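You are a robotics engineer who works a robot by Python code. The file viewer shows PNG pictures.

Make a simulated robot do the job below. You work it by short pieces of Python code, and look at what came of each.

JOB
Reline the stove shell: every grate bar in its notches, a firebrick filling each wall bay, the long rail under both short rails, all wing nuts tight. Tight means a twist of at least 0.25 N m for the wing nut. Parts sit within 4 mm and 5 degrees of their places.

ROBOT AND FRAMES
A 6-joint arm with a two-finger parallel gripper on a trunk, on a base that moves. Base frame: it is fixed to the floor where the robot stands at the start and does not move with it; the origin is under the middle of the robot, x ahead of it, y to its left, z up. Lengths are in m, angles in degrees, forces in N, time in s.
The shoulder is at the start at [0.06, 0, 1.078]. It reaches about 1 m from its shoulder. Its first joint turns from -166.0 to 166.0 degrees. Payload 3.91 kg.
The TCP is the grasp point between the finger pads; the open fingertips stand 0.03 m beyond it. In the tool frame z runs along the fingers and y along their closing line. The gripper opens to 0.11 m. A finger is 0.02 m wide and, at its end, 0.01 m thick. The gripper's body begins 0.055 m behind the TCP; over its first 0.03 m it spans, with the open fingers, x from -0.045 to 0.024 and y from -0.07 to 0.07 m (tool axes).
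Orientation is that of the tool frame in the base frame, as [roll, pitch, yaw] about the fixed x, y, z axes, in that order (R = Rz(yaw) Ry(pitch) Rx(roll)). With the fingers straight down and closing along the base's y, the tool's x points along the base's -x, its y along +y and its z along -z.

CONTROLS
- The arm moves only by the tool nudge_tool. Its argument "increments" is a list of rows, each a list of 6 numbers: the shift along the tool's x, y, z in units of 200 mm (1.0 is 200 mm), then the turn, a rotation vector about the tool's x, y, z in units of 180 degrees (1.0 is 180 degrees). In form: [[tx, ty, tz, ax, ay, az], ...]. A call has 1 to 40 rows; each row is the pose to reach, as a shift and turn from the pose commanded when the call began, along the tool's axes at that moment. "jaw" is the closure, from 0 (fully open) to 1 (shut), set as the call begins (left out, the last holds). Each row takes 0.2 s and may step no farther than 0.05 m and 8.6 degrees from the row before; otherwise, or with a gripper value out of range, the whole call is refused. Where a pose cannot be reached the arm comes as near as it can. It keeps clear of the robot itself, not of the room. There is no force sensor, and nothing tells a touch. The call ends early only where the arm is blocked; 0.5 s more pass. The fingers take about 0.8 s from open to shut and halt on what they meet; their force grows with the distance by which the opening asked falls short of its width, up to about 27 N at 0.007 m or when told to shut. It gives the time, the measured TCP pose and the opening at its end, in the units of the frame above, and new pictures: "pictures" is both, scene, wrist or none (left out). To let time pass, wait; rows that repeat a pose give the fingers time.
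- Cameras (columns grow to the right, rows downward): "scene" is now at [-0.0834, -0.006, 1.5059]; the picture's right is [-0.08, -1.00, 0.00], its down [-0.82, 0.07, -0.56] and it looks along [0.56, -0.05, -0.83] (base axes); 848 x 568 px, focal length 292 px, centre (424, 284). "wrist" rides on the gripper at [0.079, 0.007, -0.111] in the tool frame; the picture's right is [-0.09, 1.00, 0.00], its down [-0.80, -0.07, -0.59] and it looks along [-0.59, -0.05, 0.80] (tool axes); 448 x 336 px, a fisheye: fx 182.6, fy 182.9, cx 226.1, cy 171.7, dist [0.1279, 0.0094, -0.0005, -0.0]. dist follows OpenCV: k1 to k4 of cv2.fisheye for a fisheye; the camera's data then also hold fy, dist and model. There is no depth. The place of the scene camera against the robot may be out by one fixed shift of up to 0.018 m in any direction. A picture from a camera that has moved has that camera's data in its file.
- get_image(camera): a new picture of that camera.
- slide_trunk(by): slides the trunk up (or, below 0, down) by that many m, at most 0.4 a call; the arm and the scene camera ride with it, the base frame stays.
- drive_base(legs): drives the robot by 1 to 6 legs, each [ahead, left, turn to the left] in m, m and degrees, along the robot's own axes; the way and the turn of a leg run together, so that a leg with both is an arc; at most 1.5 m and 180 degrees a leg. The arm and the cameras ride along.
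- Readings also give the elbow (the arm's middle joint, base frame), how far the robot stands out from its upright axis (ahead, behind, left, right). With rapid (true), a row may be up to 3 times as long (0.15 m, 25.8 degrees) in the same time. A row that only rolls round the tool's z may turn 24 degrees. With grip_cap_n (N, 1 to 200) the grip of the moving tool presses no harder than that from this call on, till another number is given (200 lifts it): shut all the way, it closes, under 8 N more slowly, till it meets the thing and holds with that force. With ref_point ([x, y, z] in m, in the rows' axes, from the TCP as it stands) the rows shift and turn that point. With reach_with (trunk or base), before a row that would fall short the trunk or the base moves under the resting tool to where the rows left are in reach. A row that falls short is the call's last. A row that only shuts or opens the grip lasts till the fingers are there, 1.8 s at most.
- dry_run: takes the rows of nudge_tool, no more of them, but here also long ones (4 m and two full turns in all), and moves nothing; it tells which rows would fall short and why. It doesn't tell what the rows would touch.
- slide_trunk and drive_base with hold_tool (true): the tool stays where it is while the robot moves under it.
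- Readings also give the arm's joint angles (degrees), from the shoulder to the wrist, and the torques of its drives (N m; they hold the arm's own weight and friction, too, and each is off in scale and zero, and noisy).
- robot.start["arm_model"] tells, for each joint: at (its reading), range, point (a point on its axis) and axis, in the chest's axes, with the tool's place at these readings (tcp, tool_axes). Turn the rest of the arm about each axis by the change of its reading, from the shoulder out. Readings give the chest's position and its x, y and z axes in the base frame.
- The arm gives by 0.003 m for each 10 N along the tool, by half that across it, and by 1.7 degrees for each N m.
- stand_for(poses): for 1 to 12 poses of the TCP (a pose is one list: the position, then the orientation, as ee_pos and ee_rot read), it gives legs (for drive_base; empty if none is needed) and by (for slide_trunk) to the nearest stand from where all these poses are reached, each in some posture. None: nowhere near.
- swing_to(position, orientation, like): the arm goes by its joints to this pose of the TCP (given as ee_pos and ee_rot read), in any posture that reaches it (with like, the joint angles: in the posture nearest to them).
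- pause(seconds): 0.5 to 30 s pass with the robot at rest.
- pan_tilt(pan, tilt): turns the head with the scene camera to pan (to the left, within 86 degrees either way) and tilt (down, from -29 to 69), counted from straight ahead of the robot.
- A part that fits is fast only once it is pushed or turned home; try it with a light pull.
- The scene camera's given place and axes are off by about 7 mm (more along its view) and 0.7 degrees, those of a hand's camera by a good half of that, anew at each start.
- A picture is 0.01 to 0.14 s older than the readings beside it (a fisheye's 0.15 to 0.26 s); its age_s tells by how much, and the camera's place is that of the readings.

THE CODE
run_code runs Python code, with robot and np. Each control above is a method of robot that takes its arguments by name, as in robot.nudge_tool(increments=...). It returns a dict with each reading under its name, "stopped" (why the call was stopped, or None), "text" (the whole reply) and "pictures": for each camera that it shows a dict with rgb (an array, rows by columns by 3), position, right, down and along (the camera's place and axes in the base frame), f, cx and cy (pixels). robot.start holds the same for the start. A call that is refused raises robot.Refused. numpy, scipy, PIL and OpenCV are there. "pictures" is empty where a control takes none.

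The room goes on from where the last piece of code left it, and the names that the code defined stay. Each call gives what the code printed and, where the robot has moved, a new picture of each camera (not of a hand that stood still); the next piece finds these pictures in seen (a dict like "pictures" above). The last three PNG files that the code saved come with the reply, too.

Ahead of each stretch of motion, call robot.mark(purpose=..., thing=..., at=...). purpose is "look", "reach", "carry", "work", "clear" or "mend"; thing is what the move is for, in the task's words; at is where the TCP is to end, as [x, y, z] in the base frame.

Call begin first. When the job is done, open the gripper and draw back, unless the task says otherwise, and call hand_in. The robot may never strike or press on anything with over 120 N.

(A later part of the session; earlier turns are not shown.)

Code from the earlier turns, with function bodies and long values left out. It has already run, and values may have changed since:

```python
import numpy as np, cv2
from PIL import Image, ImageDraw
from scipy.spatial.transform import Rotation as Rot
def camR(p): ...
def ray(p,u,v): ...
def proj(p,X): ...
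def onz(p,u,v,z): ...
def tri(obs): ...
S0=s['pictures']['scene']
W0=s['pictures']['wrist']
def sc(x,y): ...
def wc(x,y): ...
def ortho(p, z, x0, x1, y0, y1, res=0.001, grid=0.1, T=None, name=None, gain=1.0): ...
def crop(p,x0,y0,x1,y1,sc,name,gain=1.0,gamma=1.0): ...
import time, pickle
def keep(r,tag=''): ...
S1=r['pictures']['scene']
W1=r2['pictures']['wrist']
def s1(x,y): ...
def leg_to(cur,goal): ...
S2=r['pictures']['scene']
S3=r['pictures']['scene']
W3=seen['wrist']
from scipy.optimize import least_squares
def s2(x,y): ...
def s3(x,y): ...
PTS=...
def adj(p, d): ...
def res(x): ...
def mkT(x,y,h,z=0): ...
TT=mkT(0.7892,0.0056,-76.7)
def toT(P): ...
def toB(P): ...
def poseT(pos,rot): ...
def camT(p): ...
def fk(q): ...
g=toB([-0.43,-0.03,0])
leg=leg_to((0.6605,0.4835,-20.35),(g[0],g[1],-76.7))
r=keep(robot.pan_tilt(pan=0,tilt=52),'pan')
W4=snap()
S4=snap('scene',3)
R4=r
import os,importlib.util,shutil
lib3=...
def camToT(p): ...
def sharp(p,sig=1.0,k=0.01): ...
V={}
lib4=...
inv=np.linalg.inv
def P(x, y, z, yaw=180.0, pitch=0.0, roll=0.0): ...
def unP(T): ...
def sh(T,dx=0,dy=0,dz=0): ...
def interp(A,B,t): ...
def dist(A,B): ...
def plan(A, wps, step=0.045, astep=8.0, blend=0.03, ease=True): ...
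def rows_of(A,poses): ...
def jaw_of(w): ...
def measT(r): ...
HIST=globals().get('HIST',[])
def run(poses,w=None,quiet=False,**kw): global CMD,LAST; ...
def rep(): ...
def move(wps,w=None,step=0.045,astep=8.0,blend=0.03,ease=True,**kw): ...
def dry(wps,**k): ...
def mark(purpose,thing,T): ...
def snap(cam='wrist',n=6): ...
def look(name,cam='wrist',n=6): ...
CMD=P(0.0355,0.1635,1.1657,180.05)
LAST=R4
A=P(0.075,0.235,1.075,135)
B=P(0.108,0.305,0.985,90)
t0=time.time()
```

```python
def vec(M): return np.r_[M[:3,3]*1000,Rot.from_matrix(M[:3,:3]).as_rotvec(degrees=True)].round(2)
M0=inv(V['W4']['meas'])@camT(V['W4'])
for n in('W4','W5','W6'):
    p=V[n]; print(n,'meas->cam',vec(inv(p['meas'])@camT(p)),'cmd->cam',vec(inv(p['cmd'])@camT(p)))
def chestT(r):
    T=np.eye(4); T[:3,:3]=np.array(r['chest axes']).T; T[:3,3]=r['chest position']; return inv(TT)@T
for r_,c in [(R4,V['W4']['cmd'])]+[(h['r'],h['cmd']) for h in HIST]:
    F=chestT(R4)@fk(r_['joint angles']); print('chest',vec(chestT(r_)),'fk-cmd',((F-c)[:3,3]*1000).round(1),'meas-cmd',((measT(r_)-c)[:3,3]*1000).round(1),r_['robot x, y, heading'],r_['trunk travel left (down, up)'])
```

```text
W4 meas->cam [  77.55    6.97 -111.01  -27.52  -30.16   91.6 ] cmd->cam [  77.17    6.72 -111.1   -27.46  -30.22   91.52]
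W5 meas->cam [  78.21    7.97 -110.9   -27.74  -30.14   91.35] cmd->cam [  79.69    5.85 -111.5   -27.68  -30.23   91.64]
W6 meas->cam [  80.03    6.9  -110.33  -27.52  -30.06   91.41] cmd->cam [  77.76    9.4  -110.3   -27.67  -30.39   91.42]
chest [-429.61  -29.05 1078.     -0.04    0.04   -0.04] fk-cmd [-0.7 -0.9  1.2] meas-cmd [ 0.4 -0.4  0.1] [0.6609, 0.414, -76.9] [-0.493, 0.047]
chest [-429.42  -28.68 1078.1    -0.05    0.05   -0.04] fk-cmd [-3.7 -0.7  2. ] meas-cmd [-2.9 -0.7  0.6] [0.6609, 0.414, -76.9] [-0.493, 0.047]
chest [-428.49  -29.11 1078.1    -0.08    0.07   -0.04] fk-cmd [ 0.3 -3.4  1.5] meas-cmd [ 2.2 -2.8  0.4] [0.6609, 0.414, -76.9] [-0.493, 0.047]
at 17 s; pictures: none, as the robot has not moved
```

```python
def w3(x,y): return ((x+.5)/3-.5,(y+.5)/3-.5)
OB={n:{'S%d'%i:uv for i,uv in d.items()} for n,d in PTS.items()}
def add(n,**k): OB.setdefault(n,{}).update(k)
add('sBL',W4=w3(678,429),W5=w3(676,512)); add('sFR',W4=w3(124,105),W5=w3(148,583)); add('sBR',W4=w3(281,469)); add('sFL',W5=w3(212,205))
add('h1f',W4=w3(94,201),W0=wc(609,243)); add('h2f',W4=w3(135,182),W0=wc(653,337)); add('h1b',W4=w3(211,451),W0=wc(298,418)); add('h2b',W4=w3(249,442),W0=wc(346,489)); add('h3b',W0=wc(371,567)); add('h3f',W0=wc(727,411))
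add('N1',W4=w3(748,197),W5=w3(589,215),W6=w3(529,441),S3=s3(445,468),S2=s2(343,298)); add('N2',W4=w3(731,81),W5=w3(468,144),W6=w3(407,465))
add('K1a',W4=w3(888,229),W5=w3(677,132),W6=w3(449,412),S3=s3(295,368)); add('K1b',W4=w3(931,227),W5=w3(718,72),W6=w3(428,336),S3=s3(252,367))
add('K1c',W6=w3(143,393),S3=s3(153,555)); add('K1d',W6=w3(174,449),S3=s3(195,559))
add('K2a',W4=w3(1010,268),W6=w3(455,138),S3=s3(185,335)); add('K2b',W4=w3(1049,268),W6=w3(434,32),S3=s3(141,335))
add('K2c',W4=w3(1064,157),W6=w3(236,100),S3=s3(92,414)); add('K2d',W4=w3(1026,156),W6=w3(261,188),S3=s3(135,418))
add('tabFL',W6=w3(139,126))
vn=['S0','S1','S2','S3','W0','W4','W5','W6']; names=list(OB)
X0=np.array([tri([(V[v],*uv) for v,uv in OB[n].items()])[0] for n in names])
def res(x):
    e=x[12:12+6*len(vn)].reshape(-1,6); X=x[12+6*len(vn):].reshape(-1,3); out=[]
    C={v:adj(V[v],(x[:6] if v[0]=='S' else x[6:12])+e[i]) for i,v in enumerate(vn)}
    for k,n in enumerate(names):
        for v,uv in OB[n].items(): out+=list((proj(C[v],X[k])-uv)/0.4)
    out+=list(x[:3]/0.008)+list(x[3:6]/0.008)+list(x[6:9]/0.003)+list(x[9:12]/0.005)+list((e[:,:3]/0.0007).ravel())+list((e[:,3:]/0.0015).ravel())
    return np.array(out)
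o=least_squares(res,np.r_[np.zeros(12+6*len(vn)),X0.ravel()],loss='soft_l1')
print(o.x[:6],o.x[6:12],'\n',o.x[12:12+6*len(vn)].reshape(-1,6),np.sqrt(np.mean(o.fun**2)))
XP=dict(zip(names,o.x[12+6*len(vn):].reshape(-1,3)))
for n in names: print(n,XP[n])
DS,DW=o.x[:6].copy(),o.x[6:12].copy()
C={v:adj(V[v],(DS if v[0]=='S' else DW)+o.x[12+6*i:18+6*i]) for i,v in enumerate(vn)}
```

```text
[ 0.0078  0.0008  0.0016 -0.0034 -0.0022 -0.0014] [ 0.0016  0.0019  0.0048 -0.015  -0.0032 -0.0011] 
 [[-0.0003  0.0001  0.     -0.0005 -0.0012 -0.0002]
 [-0.0001  0.0003 -0.0001 -0.0011 -0.0001 -0.0004]
 [ 0.0004  0.0002  0.     -0.0002  0.0015  0.0008]
 [ 0.0001 -0.0011  0.0001  0.0065 -0.0001 -0.0002]
 [ 0.0002  0.0007  0.     -0.0015 -0.     -0.0006]
 [-0.0002 -0.      0.0004  0.0004 -0.0021  0.0017]
 [ 0.0003 -0.0012 -0.0001  0.0009  0.0007 -0.    ]
 [-0.0001  0.0003 -0.0002 -0.0005  0.0004 -0.0007]] 0.799577187932372
tabBR [ 0.3872 -0.4659  0.8021]
tabBL [0.3923 0.4573 0.791 ]
tabFR [-0.185  -0.4654  0.7967]
tabFL [-0.1826  0.4491  0.7918]
h1b [ 0.1663 -0.376   0.8193]
h2b [ 0.1663 -0.3165  0.8186]
h3b [ 0.1913 -0.2563  0.818 ]
h1f [-0.1067 -0.3747  0.8172]
h2f [-0.1068 -0.3149  0.8164]
h3f [-0.1294 -0.2549  0.8142]
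sBR [ 0.1401 -0.1684  0.9424]
sBL [0.1412 0.1523 0.9401]
sFR [-0.1341 -0.168   0.9411]
sFL [-0.1352  0.1519  0.9405]
N1 [0.0104 0.2213 0.8036]
N2 [-0.0786  0.2107  0.7999]
K1a [0.0224 0.2959 0.9108]
K1b [0.0213 0.3257 0.9076]
K1c [-0.1289  0.3248  0.9063]
K1d [-0.1304  0.2954  0.9061]
K2a [0.049  0.3873 0.9066]
K2b [0.0488 0.4188 0.9056]
K2c [-0.0244  0.4172  0.9054]
K2d [-0.0247  0.3877  0.9064]
at 17 s; pictures: none, as the robot has not moved
```

```python
lib5=r'''
from scipy.ndimage import map_coordinates, gaussian_filter, binary_dilation
SG=np.array([[a,b,c] for a in(-1,1) for b in(-1,1) for c in(-1,1)],float)
ED=[(i,j) for i in range(8) for j in range(i+1,8) if np.abs(SG[i]-SG[j]).sum()==2]
def Rz(d):
    c,s=np.cos(np.radians(d)),np.sin(np.radians(d)); return np.array([[c,-s,0],[s,c,0],[0,0,1.]])
def shell_boxes(m):
    R=Rz(m['syaw']); o=np.array([m['sx'],m['sy'],m['z0']]); B=[]
    def bx(n,x0,x1,y0,y1,z0,z1):
        B.append((n,o+R@np.array([(x0+x1)/2,(y0+y1)/2,(z0+z1)/2]),np.abs([x1-x0,y1-y0,z1-z0])/2,R))
    px,py,pw,pv=m['px'],m['py'],m['pw'],m['pv']; t=m['wt']; X=px+pw; Y=py+pv
    for a in(-1,1):
        for b in(-1,1): bx('post',a*px-pw,a*px+pw,b*py-pv,b*py+pv,0,m['ph'])
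    bx('floor',-X,m['ox'],-m['oy'],m['oy'],0,m['fh'])
    bx('wall',m['ox']-t,m['ox'],-m['oy'],m['oy'],0,m['wh'])
    for b in(-1,1):
        bx('wall',-X,m['ox'],b*(m['oy']-t),b*m['oy'],0,m['wh'])
        bx('kerb',-px+pw,m['kx'],b*(m['ky']-m['kt']),b*m['ky'],0,m['kh'])
    bx('kerb',m['kx']-m['kt'],m['kx'],-m['ky'],m['ky'],0,m['kh'])
    bx('lip',-m['lx'],-m['lx']+m['kt'],-py+pv,py-pv,0,m['lh'])
    d=m['dt']/2
    for k in('d1','d2'): bx('div',m['kx'],m['ox']-t,m[k]-d,m[k]+d,0,m['dh'])
    bx('div',m['dl']-d,m['dl']+d,m['ky'],m['oy']-t,0,m['dh']); bx('div',m['dr']-d,m['dr']+d,-m['ky'],-m['oy']+t,0,m['dh'])
    for i in range(-3,4):
        y=i*m['np']; L=m['nL%d'%abs(i)]; w=m['nw']; nt=m['nt']
        for a in(-1,1):
            c=m['nx']
            bx('notch',c+a*L,c+a*(L+nt),y-w-nt,y+w+nt,0,m['nh'])
            for b in(-1,1): bx('notch',c+a*(L-m['nl']),c+a*L,y+b*w,y+b*(w+nt),0,m['nh'])
            bx('seat',c+a*(L-m['nl']),c+a*L,y-w,y+w,0,m['sh'])
    return B
def part_box(m,n,pose=None):
    k=n[0]; s=pose or n
    L=m[n+'L']; 
    if k=='B': w,h=m['bw'],m['bh']
    if k=='K': w,h=m['kw'],m['kH']
    if k=='R': w,h=m['rw'],m['rh']
    return (n,np.array([m[s+'x'],m[s+'y'],m['z0']+m.get(s+'z',0)+h/2]),np.array([L,w,h])/2,Rz(m[s+'a']))
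def boxes(m,p):
    B=shell_boxes(m)
    for n,s in p['parts'].items():
        if s=='hand':
            b=part_box(m,n); H=p['toolT']@hand_T(m,n); B.append((n,H[:3,3],b[2],H[:3,:3]))
        else: B.append(part_box(m,n,s))
    return B
def hand_T(m,n):
    T=np.eye(4); T[:3,:3]=Rot.from_euler('xyz',[m[n+'hr'],m[n+'hp'],m[n+'ha']],degrees=True).as_matrix(); T[:3,3]=[m[n+'hx'],m[n+'hy'],m[n+'hz']]; return T
def arr(B): return np.array([b[1] for b in B]),np.array([b[2] for b in B]),np.array([b[3] for b in B])
def occluded(o,X,A,eps=0.0006):
    c,h,R=A; d=X-o; L=np.linalg.norm(d,axis=1); d=d/L[:,None]; occ=np.zeros(len(X),bool)
    for i in range(len(c)):
        oo=(o-c[i])@R[i]; dd=d@R[i]; dd=np.where(np.abs(dd)<1e-9,1e-9,dd); hh=h[i]-0.00005
        t1=(-hh-oo)/dd; t2=(hh-oo)/dd; tn=np.minimum(t1,t2).max(1); tf=np.maximum(t1,t2).min(1)
        occ|=(tn<tf)&(tn<L-eps)&(tf>0)
    return occ
def valid_mask(p):
    if 'mask' in p: return p['mask']
    f=p['f32']; H,W=f.shape[:2]; yy,xx=np.mgrid[:H,:W]
    if p.get('model')=='fisheye':
        bad=(f[...,1]>f[...,0]*1.18+2)&(f[...,1]>f[...,2]*1.06)
        bad|=(yy>192-(xx-110)*0.054)&(xx>55)&(xx<410)
        bad=binary_dilation(bad,iterations=3)|(np.hypot(xx-226,yy-171)>228)
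    else:
        bad=np.zeros((H,W),np.uint8)
        for poly in p.get('hide',[]): cv2.fillPoly(bad,[np.array(poly,np.int32)],1)
        bad=bad>0
    bad[:3]=bad[-3:]=True; bad[:,:3]=bad[:,-3:]=True
    p['mask']=~bad; return p['mask']
def samples(cam,B,sp=2.5,sel=None,mask=None):
    A=arr(B); o=np.array(cam['position']); bi=[];lc=[];tg=[]
    for i,(n,c,h,R) in enumerate(B):
        if sel is not None and not sel(n): continue
        ol=(o-c)@R; uv=proj(cam,c+(SG*h)@R.T)
        for a,b in ED:
            ax=int(np.argmax(np.abs(SG[a]-SG[b])))
            if not any(SG[a][k]*ol[k]>h[k] for k in range(3) if k!=ax): continue
            l=min(np.linalg.norm(uv[a]-uv[b]),500)
            if l<3.5: continue
            k=max(1,int((l-3)/sp)); t=(np.arange(k)+.5)/k*(l-3)/l+1.5/l
            lc.append(SG[a]+(SG[b]-SG[a])*t[:,None]); bi+=[i]*k; tg+=[ax]*k
    if not bi: return None
    bi=np.array(bi); lc=np.concatenate(lc); tg=np.array(tg)
    X=pts(A,bi,lc); uv=proj(cam,X); H,W=cam['rgb'].shape[:2]
    ok=(uv[:,0]>3)&(uv[:,0]<W-4)&(uv[:,1]>3)&(uv[:,1]<H-4)&(((X-o)@cam['along'])>0)
    if mask is not None: ok[ok]=mask[uv[ok,1].round().astype(int),uv[ok,0].round().astype(int)]
    ok[ok]=~occluded(o,X[ok],A)
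    # drop edges that lie flush inside another box's face
    c,h,R=A; idx=np.where(ok)[0]; Xo=X[idx]; cnt=np.zeros(len(idx),int)
    for s1_ in(-1,1):
        for s2_ in(-1,1):
            off=np.zeros((len(idx),3)); ii=np.arange(len(idx)); off[ii,(tg[idx]+1)%3]=s1_*3e-4; off[ii,(tg[idx]+2)%3]=s2_*3e-4
            Q=Xo+np.einsum('nij,nj->ni',R[bi[idx]],off); ins=Q[:,2]<GROUND[0]
            for j in range(len(c)): ins|=(np.abs((Q-c[j])@R[j])<h[j]).all(1)
            cnt+=ins
    ok[idx[(cnt==2)|(cnt==4)]]=False
    bi,lc,tg,X,uv=bi[ok],lc[ok],tg[ok],X[ok],uv[ok]
    t=proj(cam,X+1e-4*A[2][bi,:,tg])-uv; t/=np.linalg.norm(t,axis=1)[:,None]+1e-12
    return dict(bi=bi,lc=lc,tg=tg,uv=uv,t=t,n=np.stack([-t[:,1],t[:,0]],1))
GROUND=[0.792]
def pts(A,bi,lc): return A[0][bi]+np.einsum('nij,nj->ni',A[2][bi],lc*A[1][bi])
def feat(p):
    if 'ft' not in p:
        f=sharp(p,1.0,0.01)['f32'] if p.get('model')=='fisheye' else gaussian_filter(p['f32'],(.4,.4,0))
        p['ft']=np.sqrt(np.clip(f,0,None)+4)*16
    return p['ft']
def search(p,S,rng):
    f=feat(p); ds=np.arange(-rng-1,rng+1.01,.25); pr=0
    for k in(-1,0,1):
        q=S['uv'][:,None]+ds[None,:,None]*S['n'][:,None]+k*S['t'][:,None]; q=q.astype(np.float32)
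        pr=pr+cv2.remap(f,q[...,0],q[...,1],cv2.INTER_CUBIC)/3
    g=np.sqrt(((pr[:,3:]-pr[:,:-3])**2).mean(-1))/.75; d=(ds[3:]+ds[:-3])/2
    pk=(g[:,1:-1]>=g[:,:-2])&(g[:,1:-1]>g[:,2:]); sc_=np.where(pk,np.sqrt(g[:,1:-1])*np.exp(-.5*(d[1:-1]/(rng*.6))**2),0)
    j=sc_.argmax(1)+1; i=np.arange(len(j)); a,b,c=g[i,j-1],g[i,j],g[i,j+1]
    off=d[j]+.25*np.clip(.5*(a-c)/np.minimum(a-2*b+c,-1e-6),-.5,.5)
    w=np.clip((b-2)/8,0,1)*(sc_.max(1)>0)
    return off,w
def getcam(m,v):
    p=V[v]; k='W' if p.get('model')=='fisheye' else 'S'
    q=adj(p,np.array([m[k+'m%d'%i] for i in range(6)]))
    if v+'e0' in m:
        q=adj(q,np.array([m[v+'e%d'%i] for i in range(6)]))
    if k=='W':
        q['f']=p['f']*(1+m['Wf']); q['fy']=p['fy']*(1+m['Wf']); q['cx']=p['cx']+m['Wcx']; q['cy']=p['cy']+m['Wcy']
        q['toolT']=camT(q)@inv(mountT(m))
    return q
def mountT(m):
    D=np.eye(4); D[:3,3]=[m['Wm%d'%i] for i in range(3)]; D[:3,:3]=Rot.from_rotvec([m['Wm%d'%i] for i in range(3,6)]).as_matrix(); return MOUNT0@D
def overlay(m,v,box=None,sc=3,name='a.png',sel=None,gamma=.8,sp=2.0,extra=None):
    cam=getcam(m,v); p=V[v]; H,W=p['rgb'].shape[:2]; x0,y0,x1,y1=box or (0,0,W,200)
    im=crop(sharp(p,1.1,.004) if p.get('model') else p,x0,y0,x1,y1,sc,None,gamma=gamma); d=ImageDraw.Draw(im)
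    S=samples(cam,boxes(m,cam),sp,sel,valid_mask(p))
    if S is not None:
        for u,w in (S['uv']-[x0,y0]+.5)*sc-.5: d.rectangle([u-.5,w-.5,u+.5,w+.5],fill=(255,0,0))
    if extra is not None:
        for u,w in (proj(cam,np.array(extra))-[x0,y0]+.5)*sc-.5: d.rectangle([u-.5,w-.5,u+.5,w+.5],fill=(0,255,255))
    if name: im.save(name)
    return im
def fit(m,views,free,rngs=(3,2,1.5,1.2),sel=None,ptobs=None,extra=None,sig=0.35,verbose=True,wv=None):
    # free: {name:(prior mean or None, sigma)}
    keys=list(free); mu=np.array([m[k] if free[k][0] is None else free[k][0] for k in keys]); sg=np.array([free[k][1] for k in keys])
    own=lambda k:next((v for v in views if k[:-1]==v+'e'),None)
    ow=[own(k) for k in keys]; iscam=[o is not None or k[:2] in('Wm','Sm','Wf','Wc') for k,o in zip(keys,ow)]
    for rng in rngs:
        GROUND[0]=m['z0']; Hs=np.diag(1/sg**2); x=np.array([m[k] for k in keys]); g=-(x-mu)/sg**2; blocks=[]; st={}
        for v in views:
            cam=getcam(m,v); B=boxes(m,cam); A=arr(B); S=samples(cam,B,2.5,sel,valid_mask(V[v]))
            if S is None or len(S['bi'])==0: continue
            off,w=search(V[v],S,rng); ok=w>0.05; S={k:a[ok] for k,a in S.items()}; off,w=off[ok],w[ok]
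            if len(off)==0: continue
            X=pts(A,S['bi'],S['lc']); J=np.zeros((len(off),len(keys))); hand='hand' in cam['parts'].values()
            for j,k in enumerate(keys):
                if ow[j] not in(None,v): continue
                h=1e-3 if (k[-1] in'a' or k in('syaw','Wcx','Wcy') or k[-2:] in('hr','hp')) else 1e-5
                m[k]+=h
                c2=getcam(m,v) if iscam[j] else cam
                X2=X if (iscam[j] and not hand) else pts(arr(boxes(m,c2)),S['bi'],S['lc'])
                m[k]-=h
                J[:,j]=((proj(c2,X2)-S['uv'])*S['n']).sum(1)/h
            # points of one edge share their errors
            eid=S['bi']*1000+S['tg']*100+((S['lc']*(np.abs(np.abs(S['lc'])-1)<1e-9)+1)@[9,3,1]).astype(int)
            u,ii,cn=np.unique(eid,return_inverse=True,return_counts=True)
            w=w/(1+cn[ii]/6.)*(wv or {}).get(v,1)
            blocks.append((J,off,w/sig**2,max(.35,rng*.25))); st[v]=(len(off),round(float(np.median(np.abs(off))),2))
        if extra is not None:
            r0=extra(m); J=np.zeros((len(r0),len(keys)))
            for j,k in enumerate(keys):
                m[k]+=1e-5; J[:,j]=(extra(m)-r0)/1e-5; m[k]-=1e-5
            blocks.append((J,-r0,np.ones(len(r0)),2.5))
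        dx=np.zeros(len(keys))
        for it in range(6):
            H2=Hs.copy(); g2=g.copy()
            for J,off,w,c in blocks:
                r=off-J@dx; ww=w/(1+(r/(c*(3 if it==0 else 1)))**2); H2+=J.T@(J*ww[:,None]); g2+=J.T@(ww*off)
            dx=np.linalg.solve(H2,g2)
        for k,d in zip(keys,dx): m[k]+=d
    sd=dict(zip(keys,np.sqrt(np.diag(inv(H2)))))
    if verbose: print(st)
    return sd
def addview(m,v):
    for i in range(6): m.setdefault(v+'e%d'%i,0.)
def vfree(v,sp=0.001,sr=0.002): return {v+'e%d'%i:(0,sp if i<3 else sr) for i in range(6)}
def show(m,sd,keys=None): print(' '.join('%s=%.4f(%.1f)'%(k,m[k],sd[k]*1000) for k in (keys or sd) if not(k[-2]=='e' and k[-1].isdigit())))
'''
open('lib4.py','w').write(lib5); exec(lib5)
MOUNT0=np.eye(4); MOUNT0[:3,3]=[0.079,0.0066,-0.1107]; MOUNT0[:3,:3]=Rot.from_rotvec([-27.61,-30.16,91.49],degrees=True).as_matrix()
m=dict(sx=0.003,sy=-0.008,syaw=0.0,z0=0.793,px=0.138,py=0.160,pw=0.019,pv=0.019,ph=0.118,wt=0.004,ox=0.160,oy=0.182,fh=0.005,wh=0.065,kx=0.119,ky=0.141,kt=0.004,kh=0.025,lx=0.157,lh=0.012,dt=0.006,dh=0.065,d1=0.058,d2=-0.066,dl=0.042,dr=0.0,
 np=0.0335,nL0=0.113,nL1=0.099,nL2=0.077,nL3=0.049,nw=0.010,nt=0.004,nl=0.014,nh=0.028,sh=0.016,nx=-0.006,bw=0.016,bh=0.014,kw=0.030,kH=0.114,rw=0.036,rh=0.005,Wf=0.,Wcx=0.,Wcy=0.)
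for i in range(6): m['Sm%d'%i]=DS[i]; m['Wm%d'%i]=DW[i]
for i,v in enumerate(vn):
    for j in range(6): m[v+'e%d'%j]=o.x[12+6*i+j]
def setp(n,x,y,a,L=None,z=None):
    m[n+'x'],m[n+'y'],m[n+'a']=x,y,a
    if L: m[n+'L']=L
    if z is not None: m[n+'z']=z
setp('B1',0.115,0.309,89,0.222);setp('B2',0.188,0.25,91,0.195);setp('B3',-0.043,0.264,0,0.15);setp('B4',-0.107,0.379,27,0.095)
setp('B5',0.303,-0.2,-5,0.10);setp('B6',0.256,-0.422,0,0.197);setp('B7',-0.056,-0.431,1,0.15)
setp('K1',-0.054,0.3105,0,0.151);setp('K2',0.012,0.403,0,0.074);setp('K3',0.284,0.074,-71,0.11);setp('K4',0.263,-0.042,77,0.072);setp('K5',0.349,-0.057,-78,0.072);setp('K6',0.246,-0.132,14,0.11);setp('K7',0.296,-0.299,-25,0.113)
setp('R1',0.031,-0.2556,-0.2,0.358,0.018);setp('R2',0.030,-0.3157,-0.3,0.31,0.018);setp('R3',0.030,-0.3753,-0.3,0.31,0.018)
STATE={n:n for n in ['B%d'%i for i in range(1,8)]+['K%d'%i for i in range(1,8)]+['R1','R2','R3']}
for v in V: V[v]['parts']=dict(STATE)
overlay(m,'S3',(210,210,550,385),4,'a.png'); overlay(m,'W4',(15,0,360,190),4,'b.png'); overlay(m,'W5',(40,0,330,200),4,'c.png')
```

```text
at 17 s; pictures: a.png, b.png, c.png
```

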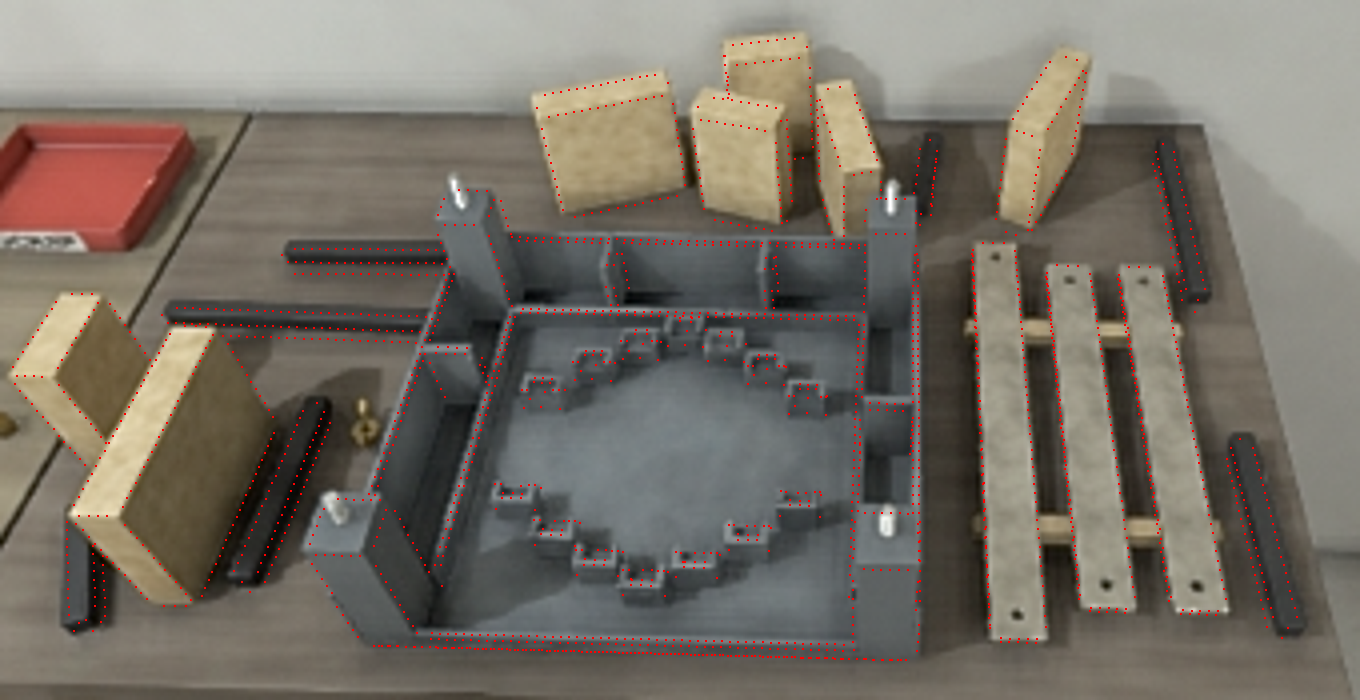

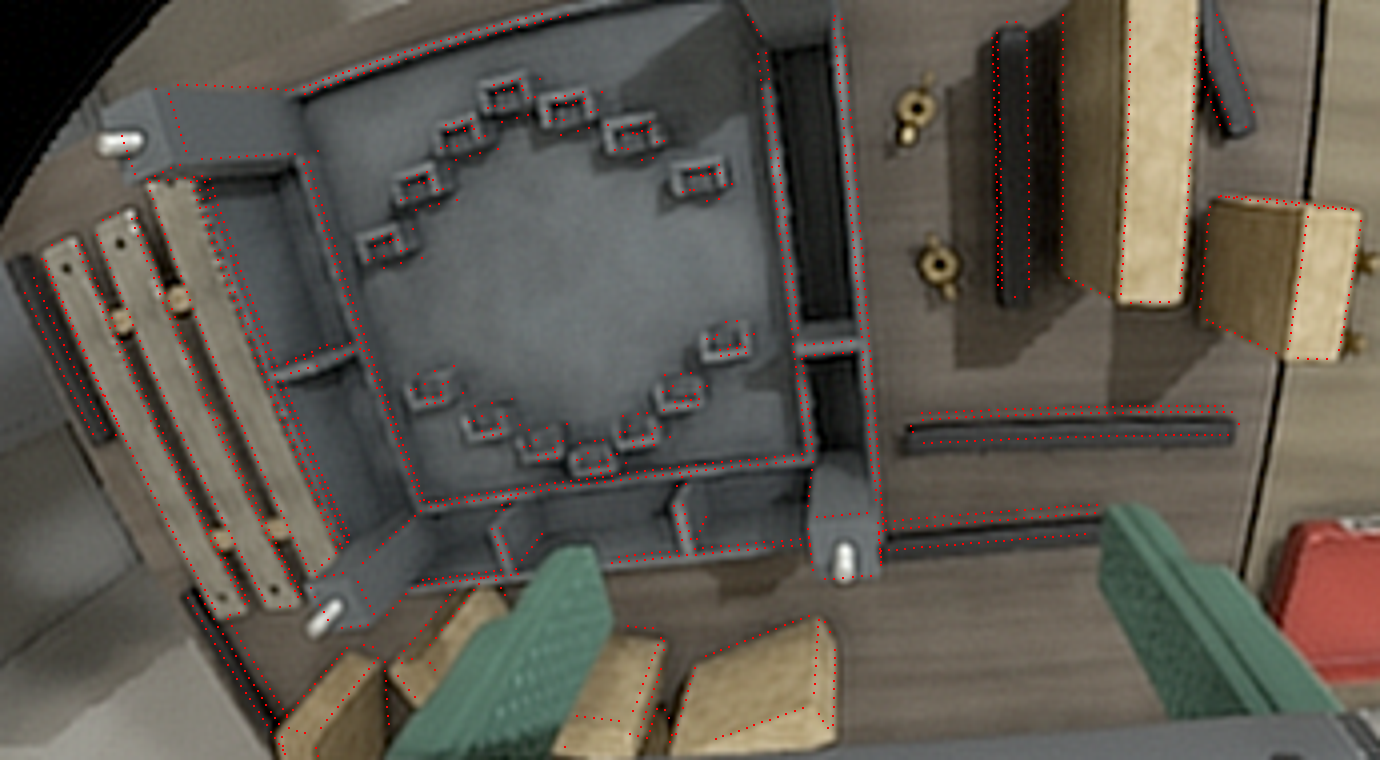

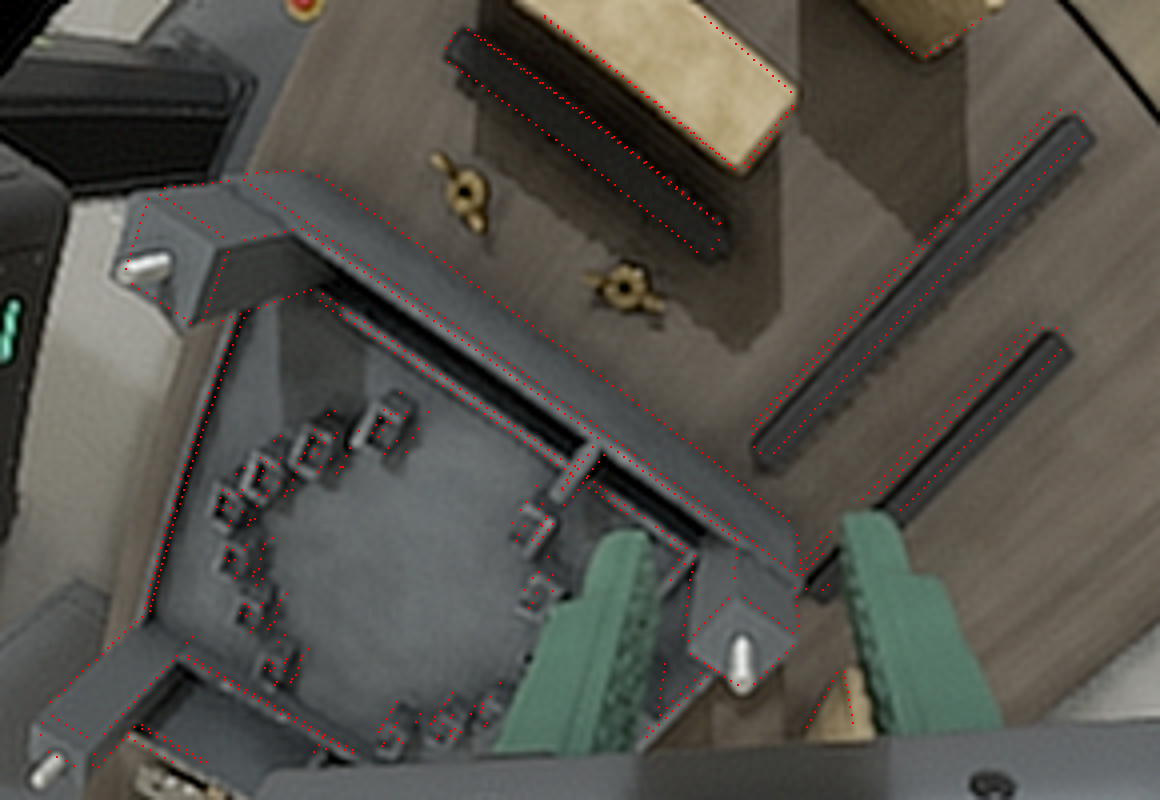

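```python
m['B1x']+=0.007; m['B2x']+=0.009; m['B4y']+=0.004
V['S0']['hide']=[[(225,0),(360,0),(410,275),(445,335),(470,340),(500,568),(300,568),(330,290)]]
V['S1']['hide']=V['S2']['hide']=V['S0']['hide']
V['S4']['hide']=[[(185,0),(412,0),(400,60),(432,310),(470,400),(370,440),(335,290),(280,170),(255,110)]]
LAST_S5=look('S5','scene',3); V['S5']['parts']=dict(STATE); V['S5']['hide']=[[(145,10),(285,10),(305,115),(400,290),(470,390),(380,440),(335,335),(215,170)]]
for v in('S4','S5','W1','W3'): addview(m,v)
SHELLK=dict(sx=.005,sy=.005,syaw=.5,z0=.005,px=.003,py=.003,pw=.002,pv=.002,ph=.005,wt=.001,ox=.003,oy=.003,fh=.003,wh=.008,kx=.003,ky=.003,kt=.001,kh=.005,lx=.003,lh=.004,dt=.002,dh=.008,d1=.004,d2=.004,dl=.004,dr=.004,np=.001,nL0=.003,nL1=.003,nL2=.003,nL3=.003,nw=.001,nt=.001,nl=.003,nh=.004,sh=.003,nx=.003,bw=.002,bh=.003,kw=.002,kH=.004,rw=.002,rh=.002)
def pfree(n,sp=.004,sa=3,sl=.004):
    d={n+'x':(None,sp),n+'y':(None,sp),n+'a':(None,sa)}
    if sl: d[n+'L']=(None,sl)
    return d
def mfree():
    d={}
    for i in range(6): d['Sm%d'%i]=(0,.008); d['Wm%d'%i]=(0,.003 if i<3 else .005)
    d['Wf']=(0,.003); d['Wcx']=(0,.7); d['Wcy']=(0,.7); return d
def ptres(m,views=None):
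    out=[]; C={}
    for n,d in OB.items():
        ob=[]
        for v,uv in d.items():
            if views and v not in views: continue
            if v not in C: C[v]=getcam(m,v)
            ob.append((C[v],*uv))
        if len(ob)<2 or n[0] in 'Kt': continue
        X=tri(ob)[0]
        for c,u,w in ob: out+=list((proj(c,X)-[u,w])/0.4)
    return np.array(out)
VIEWS=['S0','S1','S2','S3','S4','S5','W0','W3','W4','W5','W6']
fr={k:(None,s_) for k,s_ in SHELLK.items()}
for n in STATE: fr.update(pfree(n))
for n in('R1','R2','R3'): fr[n+'z']=(None,.003)
fr.update(mfree())
for v in VIEWS: fr.update(vfree(v,.001,.003 if v[0]=='S' else .002))
t0=time.time(); sd=fit(m,VIEWS,fr,rngs=(2.5,2,1.5,1.2,1.2),extra=ptres); print(time.time()-t0); show(m,sd)
for v in VIEWS: print(v,np.array([m[v+'e%d'%i] for i in range(6)])*1000)
overlay(m,'W4',(15,0,360,190),4,'b.png'); overlay(m,'W6',(30,0,330,190),4,'c.png')
```

```text
{'S0': (1034, 0.17), 'S1': (1479, 0.2), 'S2': (2255, 0.17), 'S3': (1844, 0.16), 'S4': (1202, 0.13), 'S5': (1303, 0.15), 'W0': (897, 0.32), 'W3': (646, 0.31), 'W4': (1910, 0.28), 'W5': (1151, 0.33), 'W6': (688, 0.26)}
21.90821075439453
sx=0.0016(0.5) sy=-0.0070(0.4) syaw=0.0621(67.8) z0=0.7973(2.5) px=0.1372(0.2) py=0.1606(0.2) pw=0.0182(0.1) pv=0.0178(0.1) ph=0.1163(0.3) wt=0.0053(0.2) ox=0.1595(0.3) oy=0.1820(0.2) fh=0.0050(3.0) wh=0.0669(0.3) kx=0.1209(0.3) ky=0.1435(0.2) kt=0.0059(0.1) kh=0.0206(0.3) lx=0.1582(0.3) lh=0.0143(0.4) dt=0.0001(0.2) dh=0.0666(0.3) d1=0.0578(0.2) d2=-0.0649(0.2) dl=0.0429(0.3) dr=-0.0027(0.3) np=0.0328(0.1) nL0=0.1125(0.2) nL1=0.0983(0.2) nL2=0.0780(0.2) nL3=0.0506(0.1) nw=0.0096(0.1) nt=0.0050(0.1) nl=0.0117(0.2) nh=0.0265(0.2) sh=0.0168(0.3) nx=-0.0081(0.1) bw=0.0168(0.1) bh=0.0138(0.2) kw=0.0310(0.1) kH=0.1097(0.2) rw=0.0366(0.1) rh=0.0003(0.3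) B1x=0.1177(0.6) B1y=0.3075(0.7) B1a=88.7011(131.5) B1L=0.2207(0.7) B2x=0.1914(0.6) B2y=0.2493(0.8) B2a=91.3232(180.4) B2L=0.1927(1.0) B3x=-0.0416(0.6) B3y=0.2645(0.6) B3a=-0.3138(170.3) B3L=0.1526(0.6) B4x=-0.1074(0.7) B4y=0.3801(0.7) B4a=24.3037(265.3) B4L=0.0983(0.7) B5x=0.3041(0.9) B5y=-0.1983(0.6) B5a=-9.0535(487.3) B5L=0.0983(1.2) B6x=0.2463(1.0) B6y=-0.4203(0.7) B6a=0.0883(140.6) B6L=0.2026(1.3) B7x=-0.0577(0.7) B7y=-0.4289(0.6) B7a=1.7024(152.7) B7L=0.1530(0.5) K1x=-0.0558(0.6) K1y=0.3101(0.6) K1a=0.3650(111.6) K1L=0.1503(0.3) K2x=0.0106(0.7) K2y=0.4021(0.7) K2a=1.0681(190.6) K2L=0.0739(0.2) K3x=0.2817(0.6) K3y=0.0759(0.6) K3a=-70.4043(320.0) K3L=0.1128(0.4) K4x=0.2658(0.6) K4y=-0.0400(0.6) K4a=73.4660(415.2) K4L=0.0749(0.4) K5x=0.3495(0.7) K5y=-0.0559(0.6) K5a=-77.6148(620.7) K5L=0.0722(0.4) K6x=0.2461(0.6) K6y=-0.1302(0.6) K6a=14.1965(179.8) K6L=0.1123(0.6) K7x=0.2985(0.7) K7y=-0.2999(0.6) K7a=-25.5499(171.7) K7L=0.1116(0.5) R1x=0.0287(0.6) R1y=-0.2537(0.5) R1a=-0.3035(91.5) R1L=0.3568(0.6) R2x=0.0285(0.6) R2y=-0.3135(0.5) R2a=-0.3369(99.3) R2L=0.3103(0.6) R3x=0.0280(0.7) R3y=-0.3730(0.6) R3a=-0.2396(97.4) R3L=0.3102(0.5) R1z=0.0169(0.4) R2z=0.0166(0.4) R3z=0.0169(0.4) Sm0=0.0105(0.9) Wm0=0.0002(0.7) Sm1=0.0023(1.6) Wm1=0.0017(1.5) Sm2=0.0054(2.1) Wm2=0.0082(2.0) Sm3=-0.0000(1.3) Wm3=-0.0085(1.9) Sm4=-0.0067(1.4) Wm4=-0.0051(1.8) Sm5=0.0012(1.5) Wm5=-0.0008(1.3) Wf=-0.0015(1.3) Wcx=-0.8327(371.7) Wcy=-0.3941(377.4)
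S0 [-0.7137  1.8911 -1.6429 -1.2342 -2.3223 -0.0683]
S1 [-0.7673  1.6885 -0.9147 -0.7313 -0.0614 -0.3304]
S2 [ 1.0398  1.5771 -1.0337 -0.8641  1.4594 -0.331 ]
S3 [ 0.4822 -1.5408  1.1726  0.75   -0.4773  0.083 ]
S4 [ 0.188  -1.6149  1.254   1.2584  0.0424  0.3741]
S5 [-0.064  -1.9659  1.2483  0.8255  0.415   0.4349]
W0 [ 0.9278  1.0959  1.6402 -3.6165  2.4305  0.2707]
W3 [-1.2171  0.9123  1.6357 -1.4259 -0.3242  0.2234]
W4 [ 1.542  -1.2143 -0.355   1.339  -1.1602  1.3921]
W5 [-0.0762 -1.7308 -0.6345  2.0803 -0.71   -0.2035]
W6 [-1.1477  1.1165 -1.3692  0.2664 -1.0562 -1.8101]
at 17 s; pictures: b.png, c.png
```

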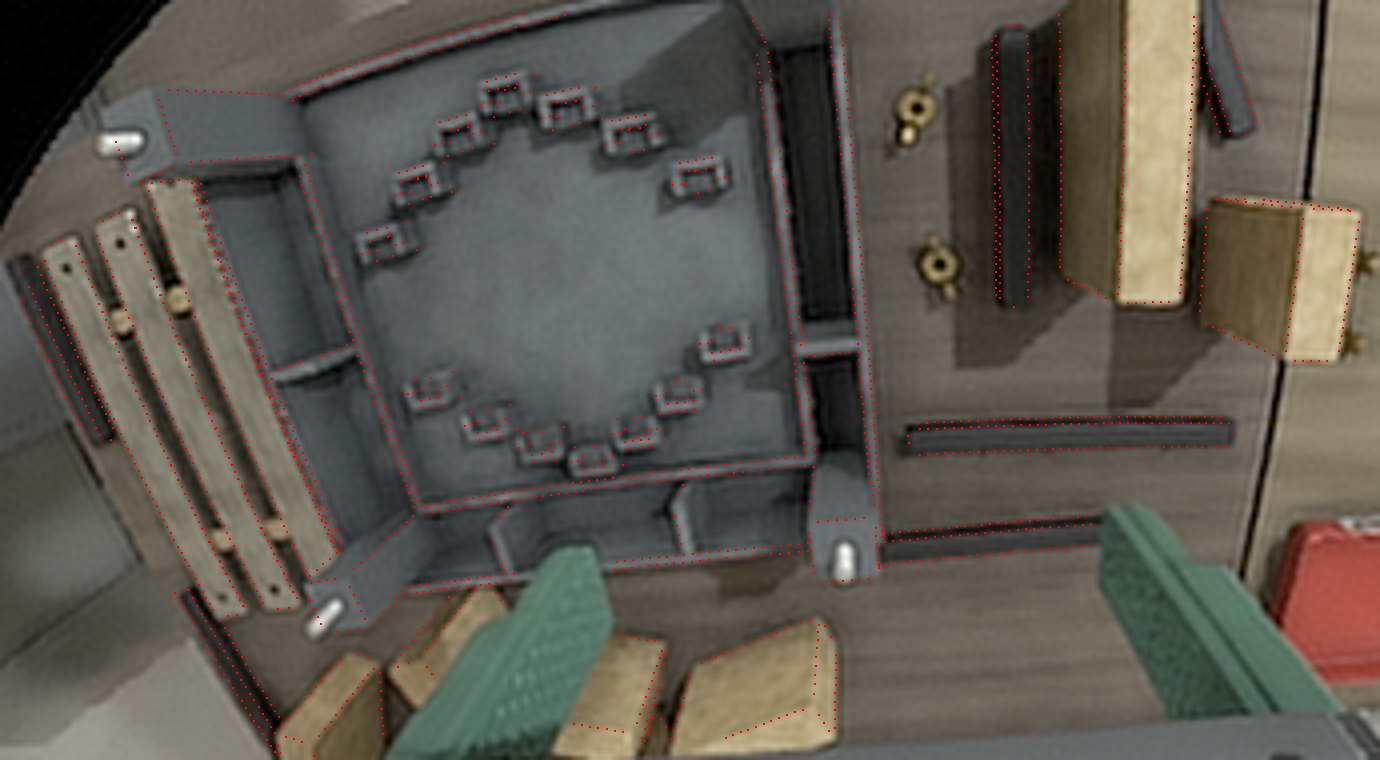

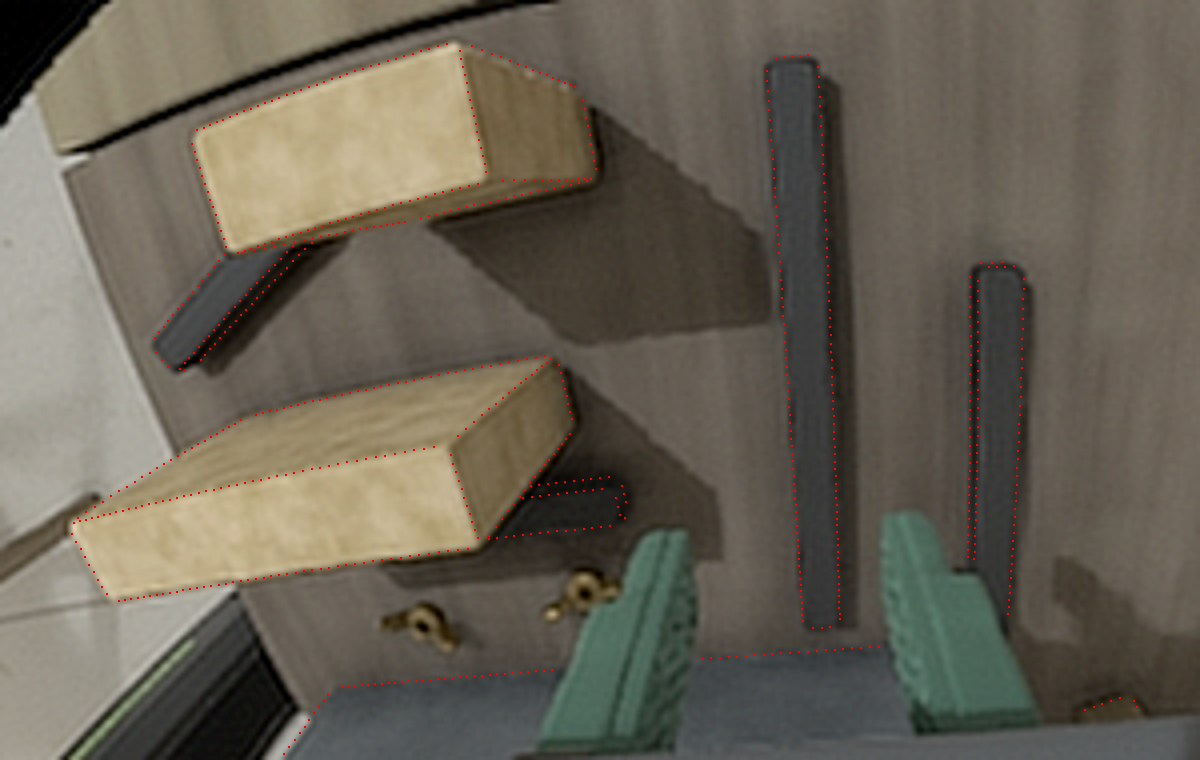

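```python
m['dt']=0.005; m['rh']=0.004
for n in('R1','R2','R3'): m[n+'z']-=0.003
def toolcam(m,p):
    q=dict(p); T=mountT(m); q['position']=T[:3,3]; q['right'],q['down'],q['along']=T[:3,:3].T
    q['f']=p['f']*(1+m['Wf']); q['fy']=p['fy']*(1+m['Wf']); q['cx']=p['cx']+m['Wcx']; q['cy']=p['cy']+m['Wcy']; return q
def fingerpic(v,box,sc,name):
    p=V[v]; im=crop(sharp(p,1.1,.004),*box,sc,None,gamma=.8); d=ImageDraw.Draw(im); c=toolcam(m,p); w=p['w']/2
    for sg in(-1,1):
        B=[('f',np.array([0,sg*(w+.005),0.]),np.array([.01,.005,.03]),np.eye(3))]; GROUND[0]=-9
        S=samples(c,B,1.5)
        for u,v_ in (S['uv']-box[:2]+.5)*sc-.5: d.rectangle([u-.5,v_-.5,u+.5,v_+.5],fill=(255,0,0))
    im.save(name)
fingerpic('W4',(105,115,365,215),6,'a.png'); fingerpic('W6',(155,115,305,200),8,'b.png')
print(mountT(m))
```

```text
[[-0.0903 -0.7959 -0.5987  0.0728]
 [ 0.9959 -0.0694 -0.058   0.0063]
 [ 0.0047 -0.6015  0.7989 -0.1051]
 [ 0.      0.      0.      1.    ]]
at 17 s; pictures: a.png, b.png
```

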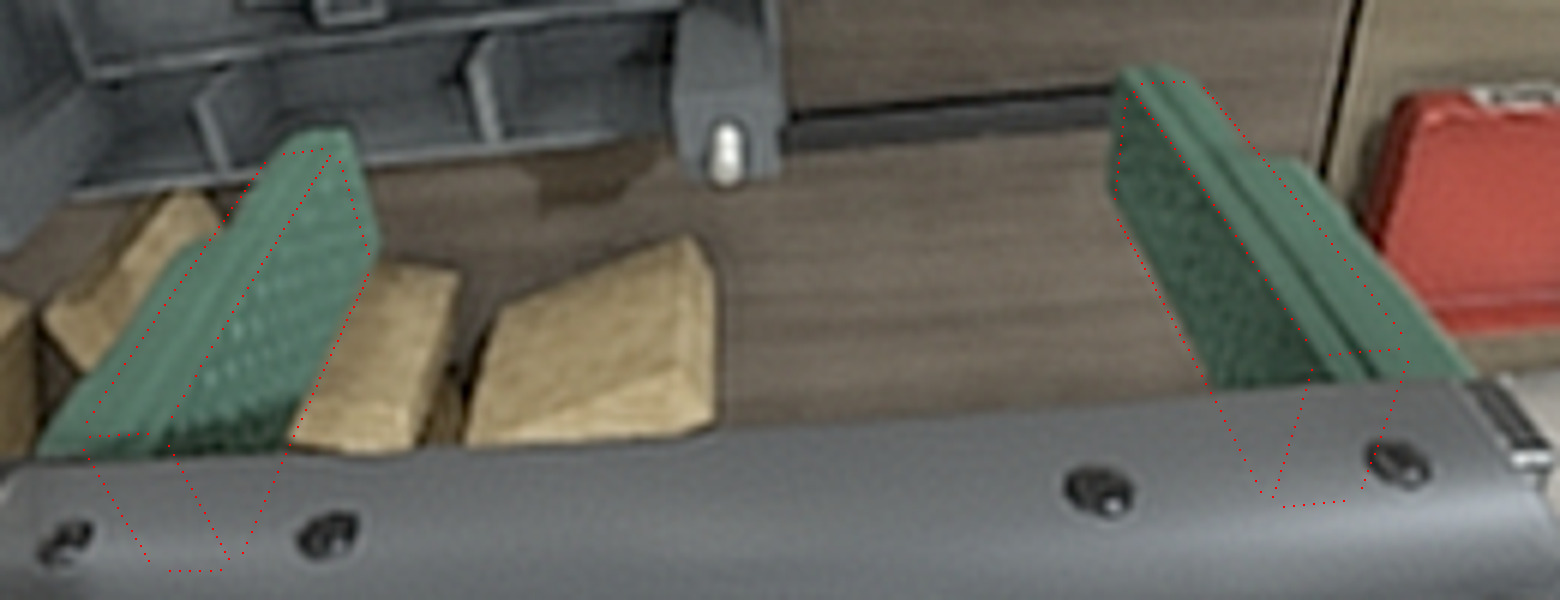

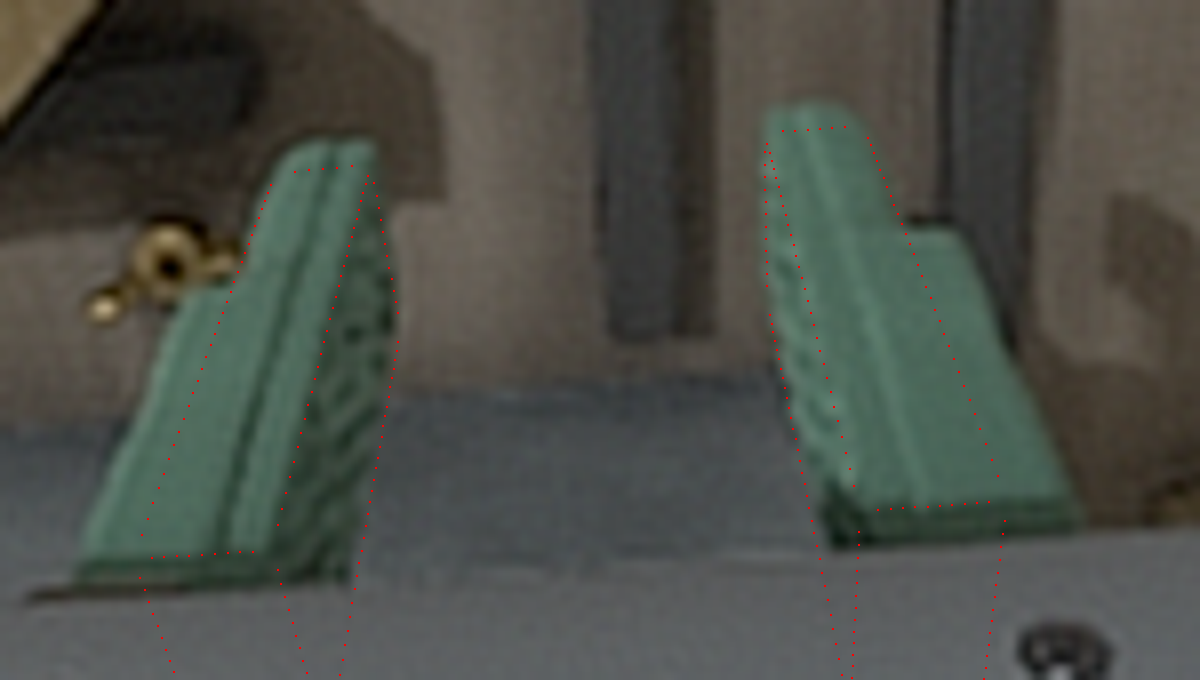

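```python
lib6=r'''
_boxes0=boxes
def boxes(m,p):
    if 'fing' in p:
        w=p['fing']/2+m['fdw']; o=np.array([0,0,5.]); B=[]
        for sg in(-1,1):
            B.append(('f',o+[0,sg*(w+m['ft']/2),(0.03+m['fz0'])/2],np.array([m['fx'],m['ft']/2,(0.03-m['fz0'])/2]),np.eye(3)))
            B.append(('f',o+[0,sg*(w+m['ft2']/2),(m['fz1']+m['fz0'])/2],np.array([m['fx'],m['ft2']/2,(m['fz1']-m['fz0'])/2]),np.eye(3)))
        return B
    return _boxes0(m,p)
def fingview(v):
    p=V[v]; q={k:p[k] for k in('rgb','f32','f','fy','cx','cy','dist','model')}
    q['position']=MOUNT0[:3,3]+[0,0,5]; q['right'],q['down'],q['along']=MOUNT0[:3,:3].T; q['fing']=p['w']; q['parts']={}
    yy,xx=np.mgrid[:336,:448]; q['mask']=(yy<190-(xx-110)*0.054)&(yy>100)
    V['F'+v]=q; return 'F'+v
'''
open('lib5.py','w').write(lib6); exec(lib6)
m.update(fdw=0.,ft=.01,ft2=.016,fz0=-.03,fz1=.007,fx=.01)
FV=[fingview(v) for v in('W0','W1','W3','W4','W5','W6')]
m['Wm2']=0.002;m['Wm1']=-0.0005
ff={k:v for k,v in mfree().items() if k in('Wm0','Wm1','Wm2')}; ff.update(ft2=(None,.002),fz1=(None,.004),fz0=(None,.002))
sd=fit(m,FV,ff,rngs=(4,3,2,1.5)); show(m,sd)
fr={k:(None,s_) for k,s_ in SHELLK.items() if k not in('dt','rh','fh')}
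for n in STATE: fr.update(pfree(n))
for n in('R1','R2','R3'): fr[n+'z']=(None,.003)
fr.update(mfree()); fr.update(ft2=(None,.002),fz1=(None,.004),fz0=(None,.002),fdw=(0,.0003),fx=(.01,.0003),ft=(.01,.0003))
for v in VIEWS: fr.update(vfree(v,.0012,.003 if v[0]=='S' else .002))
# re-seat the wrist views after the mount's change
f2={}
for v in VIEWS:
    if v[0]=='W': f2.update(vfree(v,.005,.005))
fit(m,[v for v in VIEWS if v[0]=='W'],f2,rngs=(5,4,3,2))
sd=fit(m,VIEWS+FV,fr,rngs=(2.5,2,1.5,1.2,1.2),extra=ptres); show(m,sd)
for v in VIEWS: print(v,np.array([m[v+'e%d'%i] for i in range(6)])*1000)
print(mountT(m))
overlay(m,'FW4',(105,115,365,215),5,'a.png'); overlay(m,'FW6',(155,115,305,200),6,'b.png')
```

```text
Traceback (most recent call last):
  File "code20", line 20, in <module>
    FV=[fingview(v) for v in('W0','W1','W3','W4','W5','W6')]
        ~~~~~~~~^^^
KeyError: 'w'
at 17 s; pictures: none, as the robot has not moved
```

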